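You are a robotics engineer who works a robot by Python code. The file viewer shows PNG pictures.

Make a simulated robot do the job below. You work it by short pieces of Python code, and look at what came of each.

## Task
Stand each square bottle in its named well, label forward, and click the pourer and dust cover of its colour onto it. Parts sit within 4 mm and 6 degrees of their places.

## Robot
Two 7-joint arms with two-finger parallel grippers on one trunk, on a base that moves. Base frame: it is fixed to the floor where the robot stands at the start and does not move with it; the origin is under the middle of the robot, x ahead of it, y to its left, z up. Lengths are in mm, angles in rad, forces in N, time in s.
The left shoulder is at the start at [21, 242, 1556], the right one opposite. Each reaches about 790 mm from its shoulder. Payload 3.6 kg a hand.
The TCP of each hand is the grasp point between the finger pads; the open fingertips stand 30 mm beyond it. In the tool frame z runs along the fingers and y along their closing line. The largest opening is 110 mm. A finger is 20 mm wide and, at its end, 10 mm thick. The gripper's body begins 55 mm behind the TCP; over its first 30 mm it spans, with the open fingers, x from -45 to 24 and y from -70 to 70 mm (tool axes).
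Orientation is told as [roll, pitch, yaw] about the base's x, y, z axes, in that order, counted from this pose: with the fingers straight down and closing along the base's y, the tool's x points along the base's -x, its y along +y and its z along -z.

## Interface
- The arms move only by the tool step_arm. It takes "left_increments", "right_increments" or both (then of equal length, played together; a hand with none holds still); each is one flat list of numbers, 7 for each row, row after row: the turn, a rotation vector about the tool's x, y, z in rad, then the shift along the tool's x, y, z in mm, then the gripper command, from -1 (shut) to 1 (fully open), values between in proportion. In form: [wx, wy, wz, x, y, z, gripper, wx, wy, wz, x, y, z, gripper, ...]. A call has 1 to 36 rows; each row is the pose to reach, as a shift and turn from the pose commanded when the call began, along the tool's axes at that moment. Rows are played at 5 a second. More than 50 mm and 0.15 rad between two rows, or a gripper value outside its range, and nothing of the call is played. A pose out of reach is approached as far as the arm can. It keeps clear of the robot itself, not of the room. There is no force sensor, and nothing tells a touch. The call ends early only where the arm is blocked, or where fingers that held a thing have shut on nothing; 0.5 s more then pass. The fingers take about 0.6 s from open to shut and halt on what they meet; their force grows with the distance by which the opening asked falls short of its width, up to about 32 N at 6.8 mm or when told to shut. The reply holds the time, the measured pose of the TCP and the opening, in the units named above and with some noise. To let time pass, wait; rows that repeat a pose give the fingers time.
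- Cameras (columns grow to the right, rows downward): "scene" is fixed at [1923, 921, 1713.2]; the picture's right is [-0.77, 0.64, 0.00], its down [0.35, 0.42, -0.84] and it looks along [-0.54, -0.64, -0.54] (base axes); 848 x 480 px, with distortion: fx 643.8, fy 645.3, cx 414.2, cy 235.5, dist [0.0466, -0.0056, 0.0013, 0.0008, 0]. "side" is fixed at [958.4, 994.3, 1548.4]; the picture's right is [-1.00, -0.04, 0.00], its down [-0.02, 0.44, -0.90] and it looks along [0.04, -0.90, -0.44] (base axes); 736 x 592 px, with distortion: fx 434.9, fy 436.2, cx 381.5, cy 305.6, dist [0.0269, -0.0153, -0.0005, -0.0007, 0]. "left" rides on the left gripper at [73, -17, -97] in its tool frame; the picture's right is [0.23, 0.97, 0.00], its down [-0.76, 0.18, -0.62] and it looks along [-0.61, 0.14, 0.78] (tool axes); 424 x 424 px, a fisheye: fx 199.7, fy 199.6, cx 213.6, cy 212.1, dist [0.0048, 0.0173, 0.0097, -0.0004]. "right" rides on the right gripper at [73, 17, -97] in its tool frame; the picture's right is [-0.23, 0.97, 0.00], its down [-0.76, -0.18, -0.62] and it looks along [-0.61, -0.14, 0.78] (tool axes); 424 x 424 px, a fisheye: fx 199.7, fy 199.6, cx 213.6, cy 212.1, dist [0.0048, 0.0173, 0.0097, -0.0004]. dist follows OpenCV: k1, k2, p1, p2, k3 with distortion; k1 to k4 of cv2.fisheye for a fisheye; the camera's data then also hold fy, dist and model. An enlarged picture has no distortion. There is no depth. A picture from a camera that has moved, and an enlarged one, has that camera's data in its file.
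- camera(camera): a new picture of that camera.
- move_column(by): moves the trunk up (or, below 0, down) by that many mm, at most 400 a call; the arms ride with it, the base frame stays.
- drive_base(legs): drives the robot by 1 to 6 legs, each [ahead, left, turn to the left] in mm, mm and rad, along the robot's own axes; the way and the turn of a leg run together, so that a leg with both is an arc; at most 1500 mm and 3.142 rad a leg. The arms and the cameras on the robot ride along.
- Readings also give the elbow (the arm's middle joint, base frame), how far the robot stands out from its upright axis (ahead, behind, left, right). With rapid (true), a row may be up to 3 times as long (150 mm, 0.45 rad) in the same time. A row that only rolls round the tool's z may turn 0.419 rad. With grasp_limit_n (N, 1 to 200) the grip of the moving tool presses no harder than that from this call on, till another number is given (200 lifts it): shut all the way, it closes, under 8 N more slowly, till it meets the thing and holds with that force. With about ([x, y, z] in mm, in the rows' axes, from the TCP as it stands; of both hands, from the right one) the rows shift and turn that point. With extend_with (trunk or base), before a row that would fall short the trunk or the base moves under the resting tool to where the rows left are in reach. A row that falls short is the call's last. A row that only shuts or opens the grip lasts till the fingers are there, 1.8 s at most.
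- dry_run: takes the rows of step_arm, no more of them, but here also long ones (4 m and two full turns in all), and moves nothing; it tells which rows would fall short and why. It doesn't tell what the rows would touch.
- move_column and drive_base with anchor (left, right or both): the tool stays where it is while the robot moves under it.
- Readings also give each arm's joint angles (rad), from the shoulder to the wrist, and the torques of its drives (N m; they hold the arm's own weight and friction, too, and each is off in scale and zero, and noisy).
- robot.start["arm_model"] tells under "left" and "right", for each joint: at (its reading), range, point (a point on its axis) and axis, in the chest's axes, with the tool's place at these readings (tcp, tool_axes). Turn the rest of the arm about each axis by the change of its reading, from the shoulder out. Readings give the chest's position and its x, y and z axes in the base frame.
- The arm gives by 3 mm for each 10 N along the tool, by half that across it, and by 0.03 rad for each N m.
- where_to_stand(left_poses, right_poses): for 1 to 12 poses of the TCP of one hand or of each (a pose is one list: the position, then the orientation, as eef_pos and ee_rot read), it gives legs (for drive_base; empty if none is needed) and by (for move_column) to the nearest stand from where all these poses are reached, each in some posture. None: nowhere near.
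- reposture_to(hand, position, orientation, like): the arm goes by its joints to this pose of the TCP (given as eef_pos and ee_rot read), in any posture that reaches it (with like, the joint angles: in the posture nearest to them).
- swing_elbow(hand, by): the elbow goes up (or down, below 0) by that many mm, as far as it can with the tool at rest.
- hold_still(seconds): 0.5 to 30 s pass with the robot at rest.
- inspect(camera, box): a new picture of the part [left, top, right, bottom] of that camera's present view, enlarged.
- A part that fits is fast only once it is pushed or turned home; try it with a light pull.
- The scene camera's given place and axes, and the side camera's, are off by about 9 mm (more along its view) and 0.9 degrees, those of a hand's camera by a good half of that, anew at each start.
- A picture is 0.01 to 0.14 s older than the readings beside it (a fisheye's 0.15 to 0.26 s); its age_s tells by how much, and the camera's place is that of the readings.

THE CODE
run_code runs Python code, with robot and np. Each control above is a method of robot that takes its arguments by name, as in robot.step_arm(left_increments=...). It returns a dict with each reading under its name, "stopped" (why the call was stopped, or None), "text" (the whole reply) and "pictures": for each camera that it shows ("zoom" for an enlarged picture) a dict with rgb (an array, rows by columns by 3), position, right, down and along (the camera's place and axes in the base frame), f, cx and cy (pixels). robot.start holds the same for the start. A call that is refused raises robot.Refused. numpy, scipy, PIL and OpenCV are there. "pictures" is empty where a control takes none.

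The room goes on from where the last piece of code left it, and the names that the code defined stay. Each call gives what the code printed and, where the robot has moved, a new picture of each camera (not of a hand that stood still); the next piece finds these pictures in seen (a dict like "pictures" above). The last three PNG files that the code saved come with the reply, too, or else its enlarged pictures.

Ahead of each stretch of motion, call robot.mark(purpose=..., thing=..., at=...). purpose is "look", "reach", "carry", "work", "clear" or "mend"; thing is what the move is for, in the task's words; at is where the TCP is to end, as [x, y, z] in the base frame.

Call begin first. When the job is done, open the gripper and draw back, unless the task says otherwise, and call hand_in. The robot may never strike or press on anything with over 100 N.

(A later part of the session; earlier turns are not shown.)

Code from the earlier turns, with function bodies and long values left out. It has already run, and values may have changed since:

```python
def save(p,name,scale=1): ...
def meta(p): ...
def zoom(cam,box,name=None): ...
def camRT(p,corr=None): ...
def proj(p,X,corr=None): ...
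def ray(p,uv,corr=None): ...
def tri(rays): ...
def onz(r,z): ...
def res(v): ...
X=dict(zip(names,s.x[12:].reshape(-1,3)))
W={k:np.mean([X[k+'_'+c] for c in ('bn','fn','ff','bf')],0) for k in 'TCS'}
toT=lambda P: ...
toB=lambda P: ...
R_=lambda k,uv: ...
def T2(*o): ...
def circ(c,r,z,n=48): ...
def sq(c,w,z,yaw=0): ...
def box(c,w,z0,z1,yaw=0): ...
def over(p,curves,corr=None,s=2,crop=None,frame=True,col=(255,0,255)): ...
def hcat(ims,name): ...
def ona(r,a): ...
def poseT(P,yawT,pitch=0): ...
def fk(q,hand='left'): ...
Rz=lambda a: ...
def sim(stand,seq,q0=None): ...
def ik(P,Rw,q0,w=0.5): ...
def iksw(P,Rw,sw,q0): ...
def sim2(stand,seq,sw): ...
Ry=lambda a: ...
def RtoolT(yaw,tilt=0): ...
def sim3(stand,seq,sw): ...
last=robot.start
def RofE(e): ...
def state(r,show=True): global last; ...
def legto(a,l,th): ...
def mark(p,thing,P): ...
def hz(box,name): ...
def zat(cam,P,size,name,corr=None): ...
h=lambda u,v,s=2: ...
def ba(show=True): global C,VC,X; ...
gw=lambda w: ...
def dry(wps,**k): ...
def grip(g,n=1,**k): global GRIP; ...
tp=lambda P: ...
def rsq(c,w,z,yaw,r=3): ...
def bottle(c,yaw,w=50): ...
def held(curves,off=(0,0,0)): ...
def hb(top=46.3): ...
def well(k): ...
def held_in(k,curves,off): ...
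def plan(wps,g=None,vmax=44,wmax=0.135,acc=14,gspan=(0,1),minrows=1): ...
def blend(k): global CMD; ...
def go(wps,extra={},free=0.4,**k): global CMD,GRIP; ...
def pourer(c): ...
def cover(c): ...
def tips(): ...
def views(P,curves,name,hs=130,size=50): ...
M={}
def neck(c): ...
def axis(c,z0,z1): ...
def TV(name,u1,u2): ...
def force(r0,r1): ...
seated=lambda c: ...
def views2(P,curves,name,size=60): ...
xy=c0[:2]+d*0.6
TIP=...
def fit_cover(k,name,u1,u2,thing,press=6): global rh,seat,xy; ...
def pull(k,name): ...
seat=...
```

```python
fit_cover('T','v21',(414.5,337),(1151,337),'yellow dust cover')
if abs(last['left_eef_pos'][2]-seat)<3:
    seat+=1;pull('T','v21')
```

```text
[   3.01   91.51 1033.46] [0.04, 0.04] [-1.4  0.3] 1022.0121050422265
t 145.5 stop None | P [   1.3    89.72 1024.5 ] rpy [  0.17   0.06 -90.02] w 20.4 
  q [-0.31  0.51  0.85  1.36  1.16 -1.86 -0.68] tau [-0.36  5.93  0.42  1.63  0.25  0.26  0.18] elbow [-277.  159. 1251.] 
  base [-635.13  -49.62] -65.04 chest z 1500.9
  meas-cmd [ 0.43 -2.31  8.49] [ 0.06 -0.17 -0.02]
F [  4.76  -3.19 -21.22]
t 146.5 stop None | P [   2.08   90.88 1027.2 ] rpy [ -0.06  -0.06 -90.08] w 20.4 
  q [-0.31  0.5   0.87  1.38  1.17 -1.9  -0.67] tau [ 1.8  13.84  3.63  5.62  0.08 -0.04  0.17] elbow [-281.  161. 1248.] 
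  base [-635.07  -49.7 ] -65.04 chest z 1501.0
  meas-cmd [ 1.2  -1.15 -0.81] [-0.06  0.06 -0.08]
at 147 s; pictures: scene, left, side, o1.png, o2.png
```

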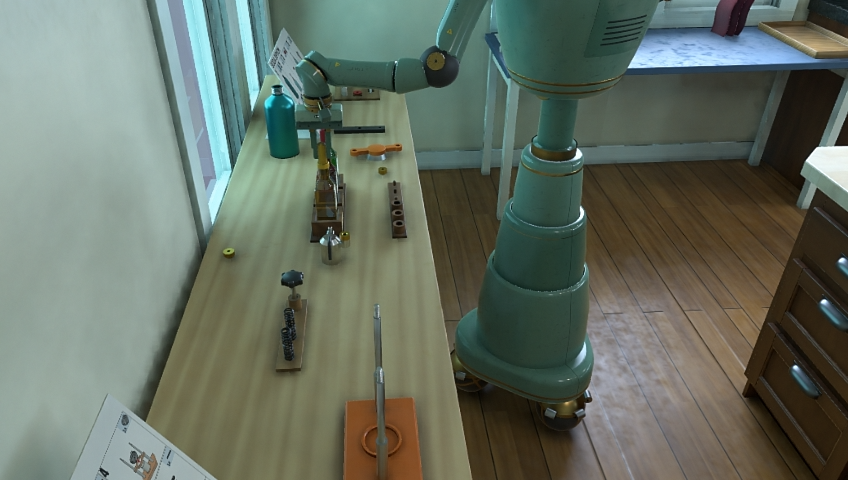

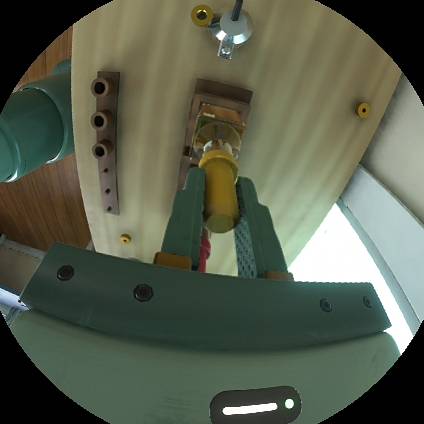

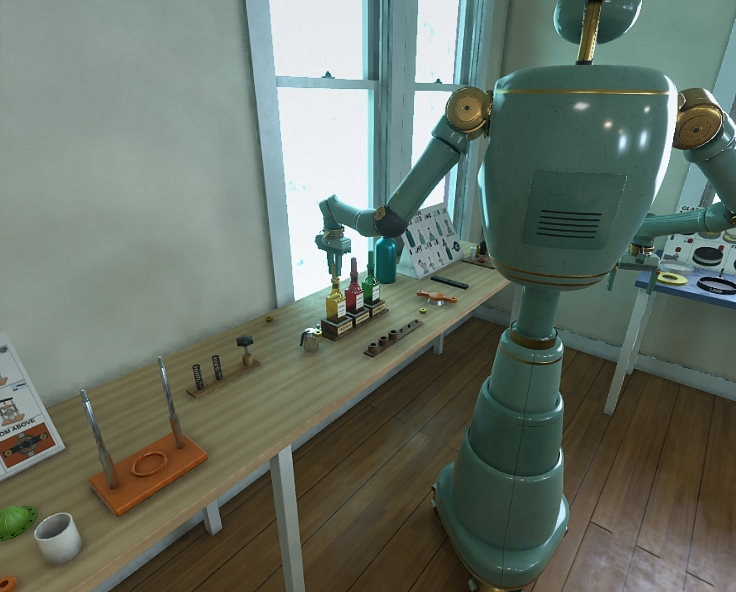

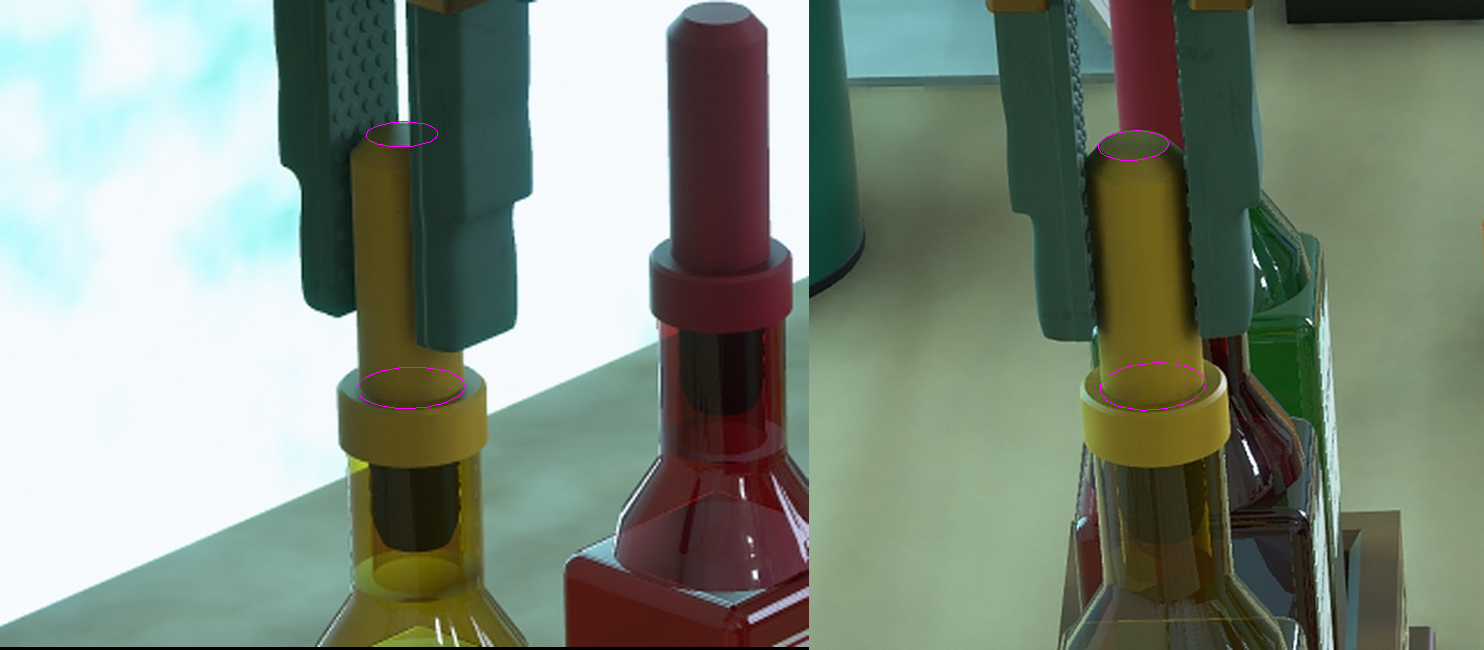

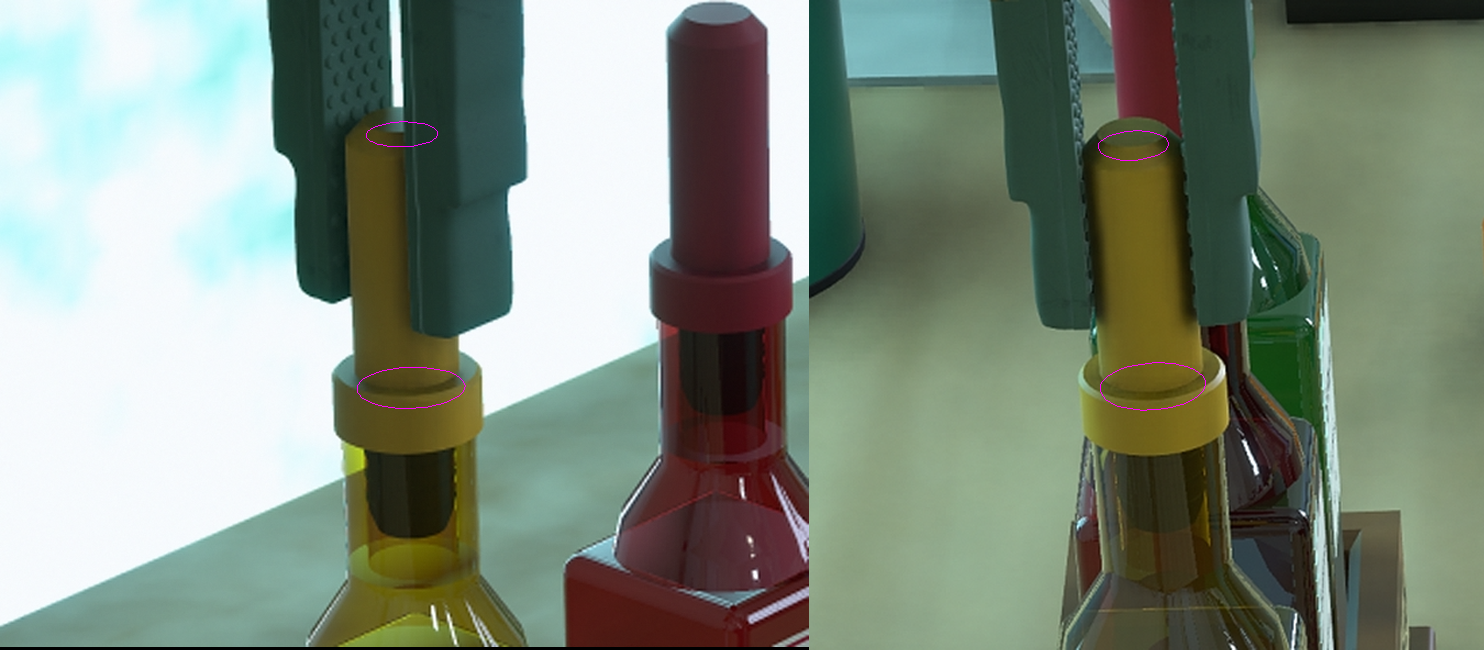

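```python
go([[xy[0],xy[1]-0.4,seat-1,-90]],vmax=5,acc=4,free=0)
mark('clear','yellow dust cover',[-130,95,1110])
grip(gw(70))
go([[0.9,91.6,1060,-90],[-25,92,1098,-90],[-130,95,1110,-90]],g=1.0,vmax=38,acc=10,free=0)
p=zat('side',[-20,0,915],125,'fin');save(p,'o1.png',1.6)
views2(M['C']+[0,0,50],[circ(toT(W[k]),7,1032.6) for k in 'TCS'],'v22')
```

```text
t 147.4 stop None | P [  -0.02   90.38 1023.8 ] rpy [  0.17   0.17 -90.08] w 20.4 
  q [-0.31  0.5   0.86  1.37  1.16 -1.88 -0.68] tau [1.07 9.81 1.85 4.48 0.28 0.17 0.15] elbow [-280.  160. 1245.] 
  base [-635.07  -49.7 ] -65.04 chest z 1500.4
  meas-cmd [-0.9  -1.26  1.79] [ 0.17 -0.17 -0.08]
t 148.2 stop None | P [   0.13   90.   1022.7 ] rpy [ -0.11   0.   -89.96] w 70.5 
  q [-0.31  0.5   0.86  1.37  1.16 -1.88 -0.68] tau [ 1.27 12.84  2.82  5.09  0.07 -0.04  0.17] elbow [-281.  160. 1243.] 
  base [-635.07  -49.7 ] -65.04 chest z 1500.3
t 150.4 stop None | P [-130.75   95.25 1110.  ] rpy [ -0.11   0.   -89.96] w 110.1 
  q [-0.62  0.23  0.97  2.11  1.5  -2.31 -0.22] tau [-3.17  7.33  3.13  4.53  0.09 -0.03  0.21] elbow [-387.  217. 1251.] 
  base [-635.07  -49.7 ] -65.04 chest z 1500.5
  meas-cmd [-0.75  0.25  0.  ] [-0.    0.11  0.04]
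at 150 s; pictures: scene, left, side, o1.png, o2.png
```

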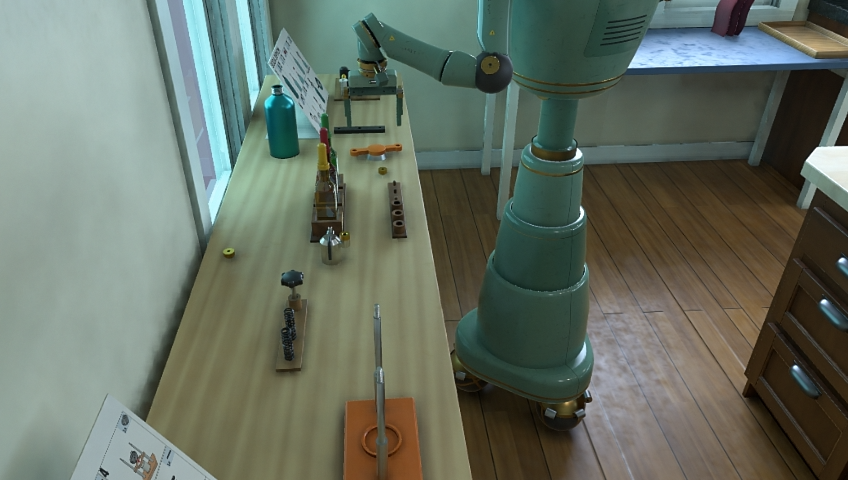

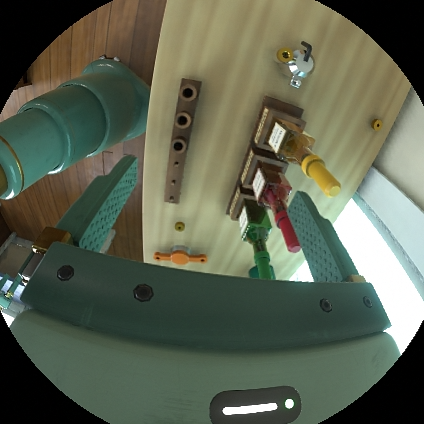

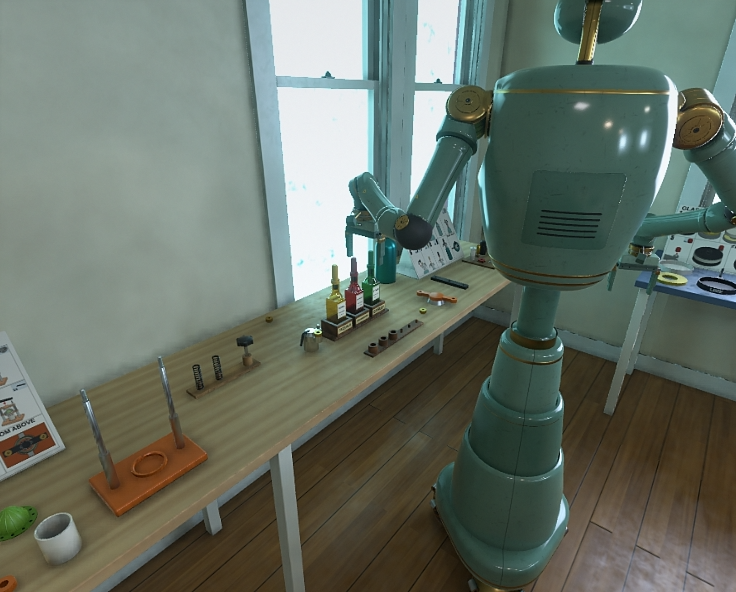

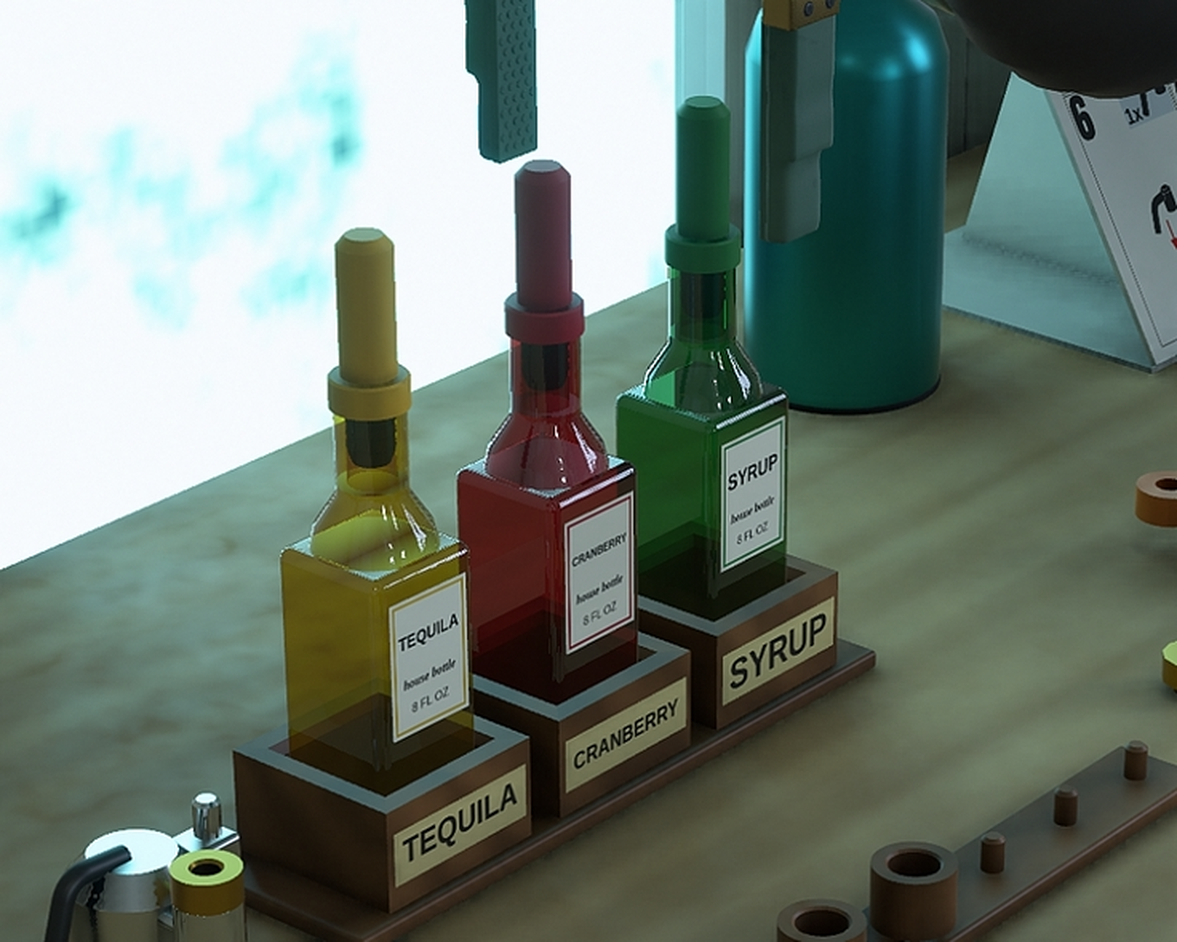

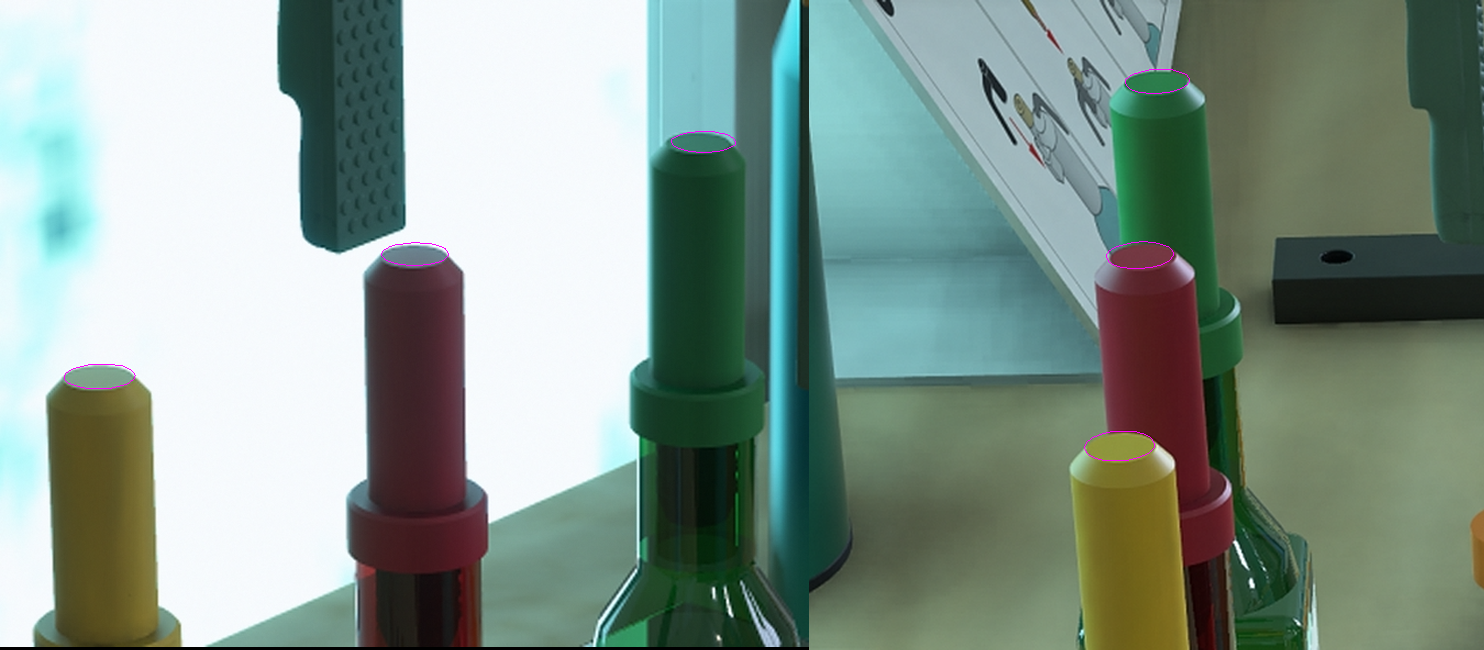

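Request:
hand_in()

```text
Handed in.
```

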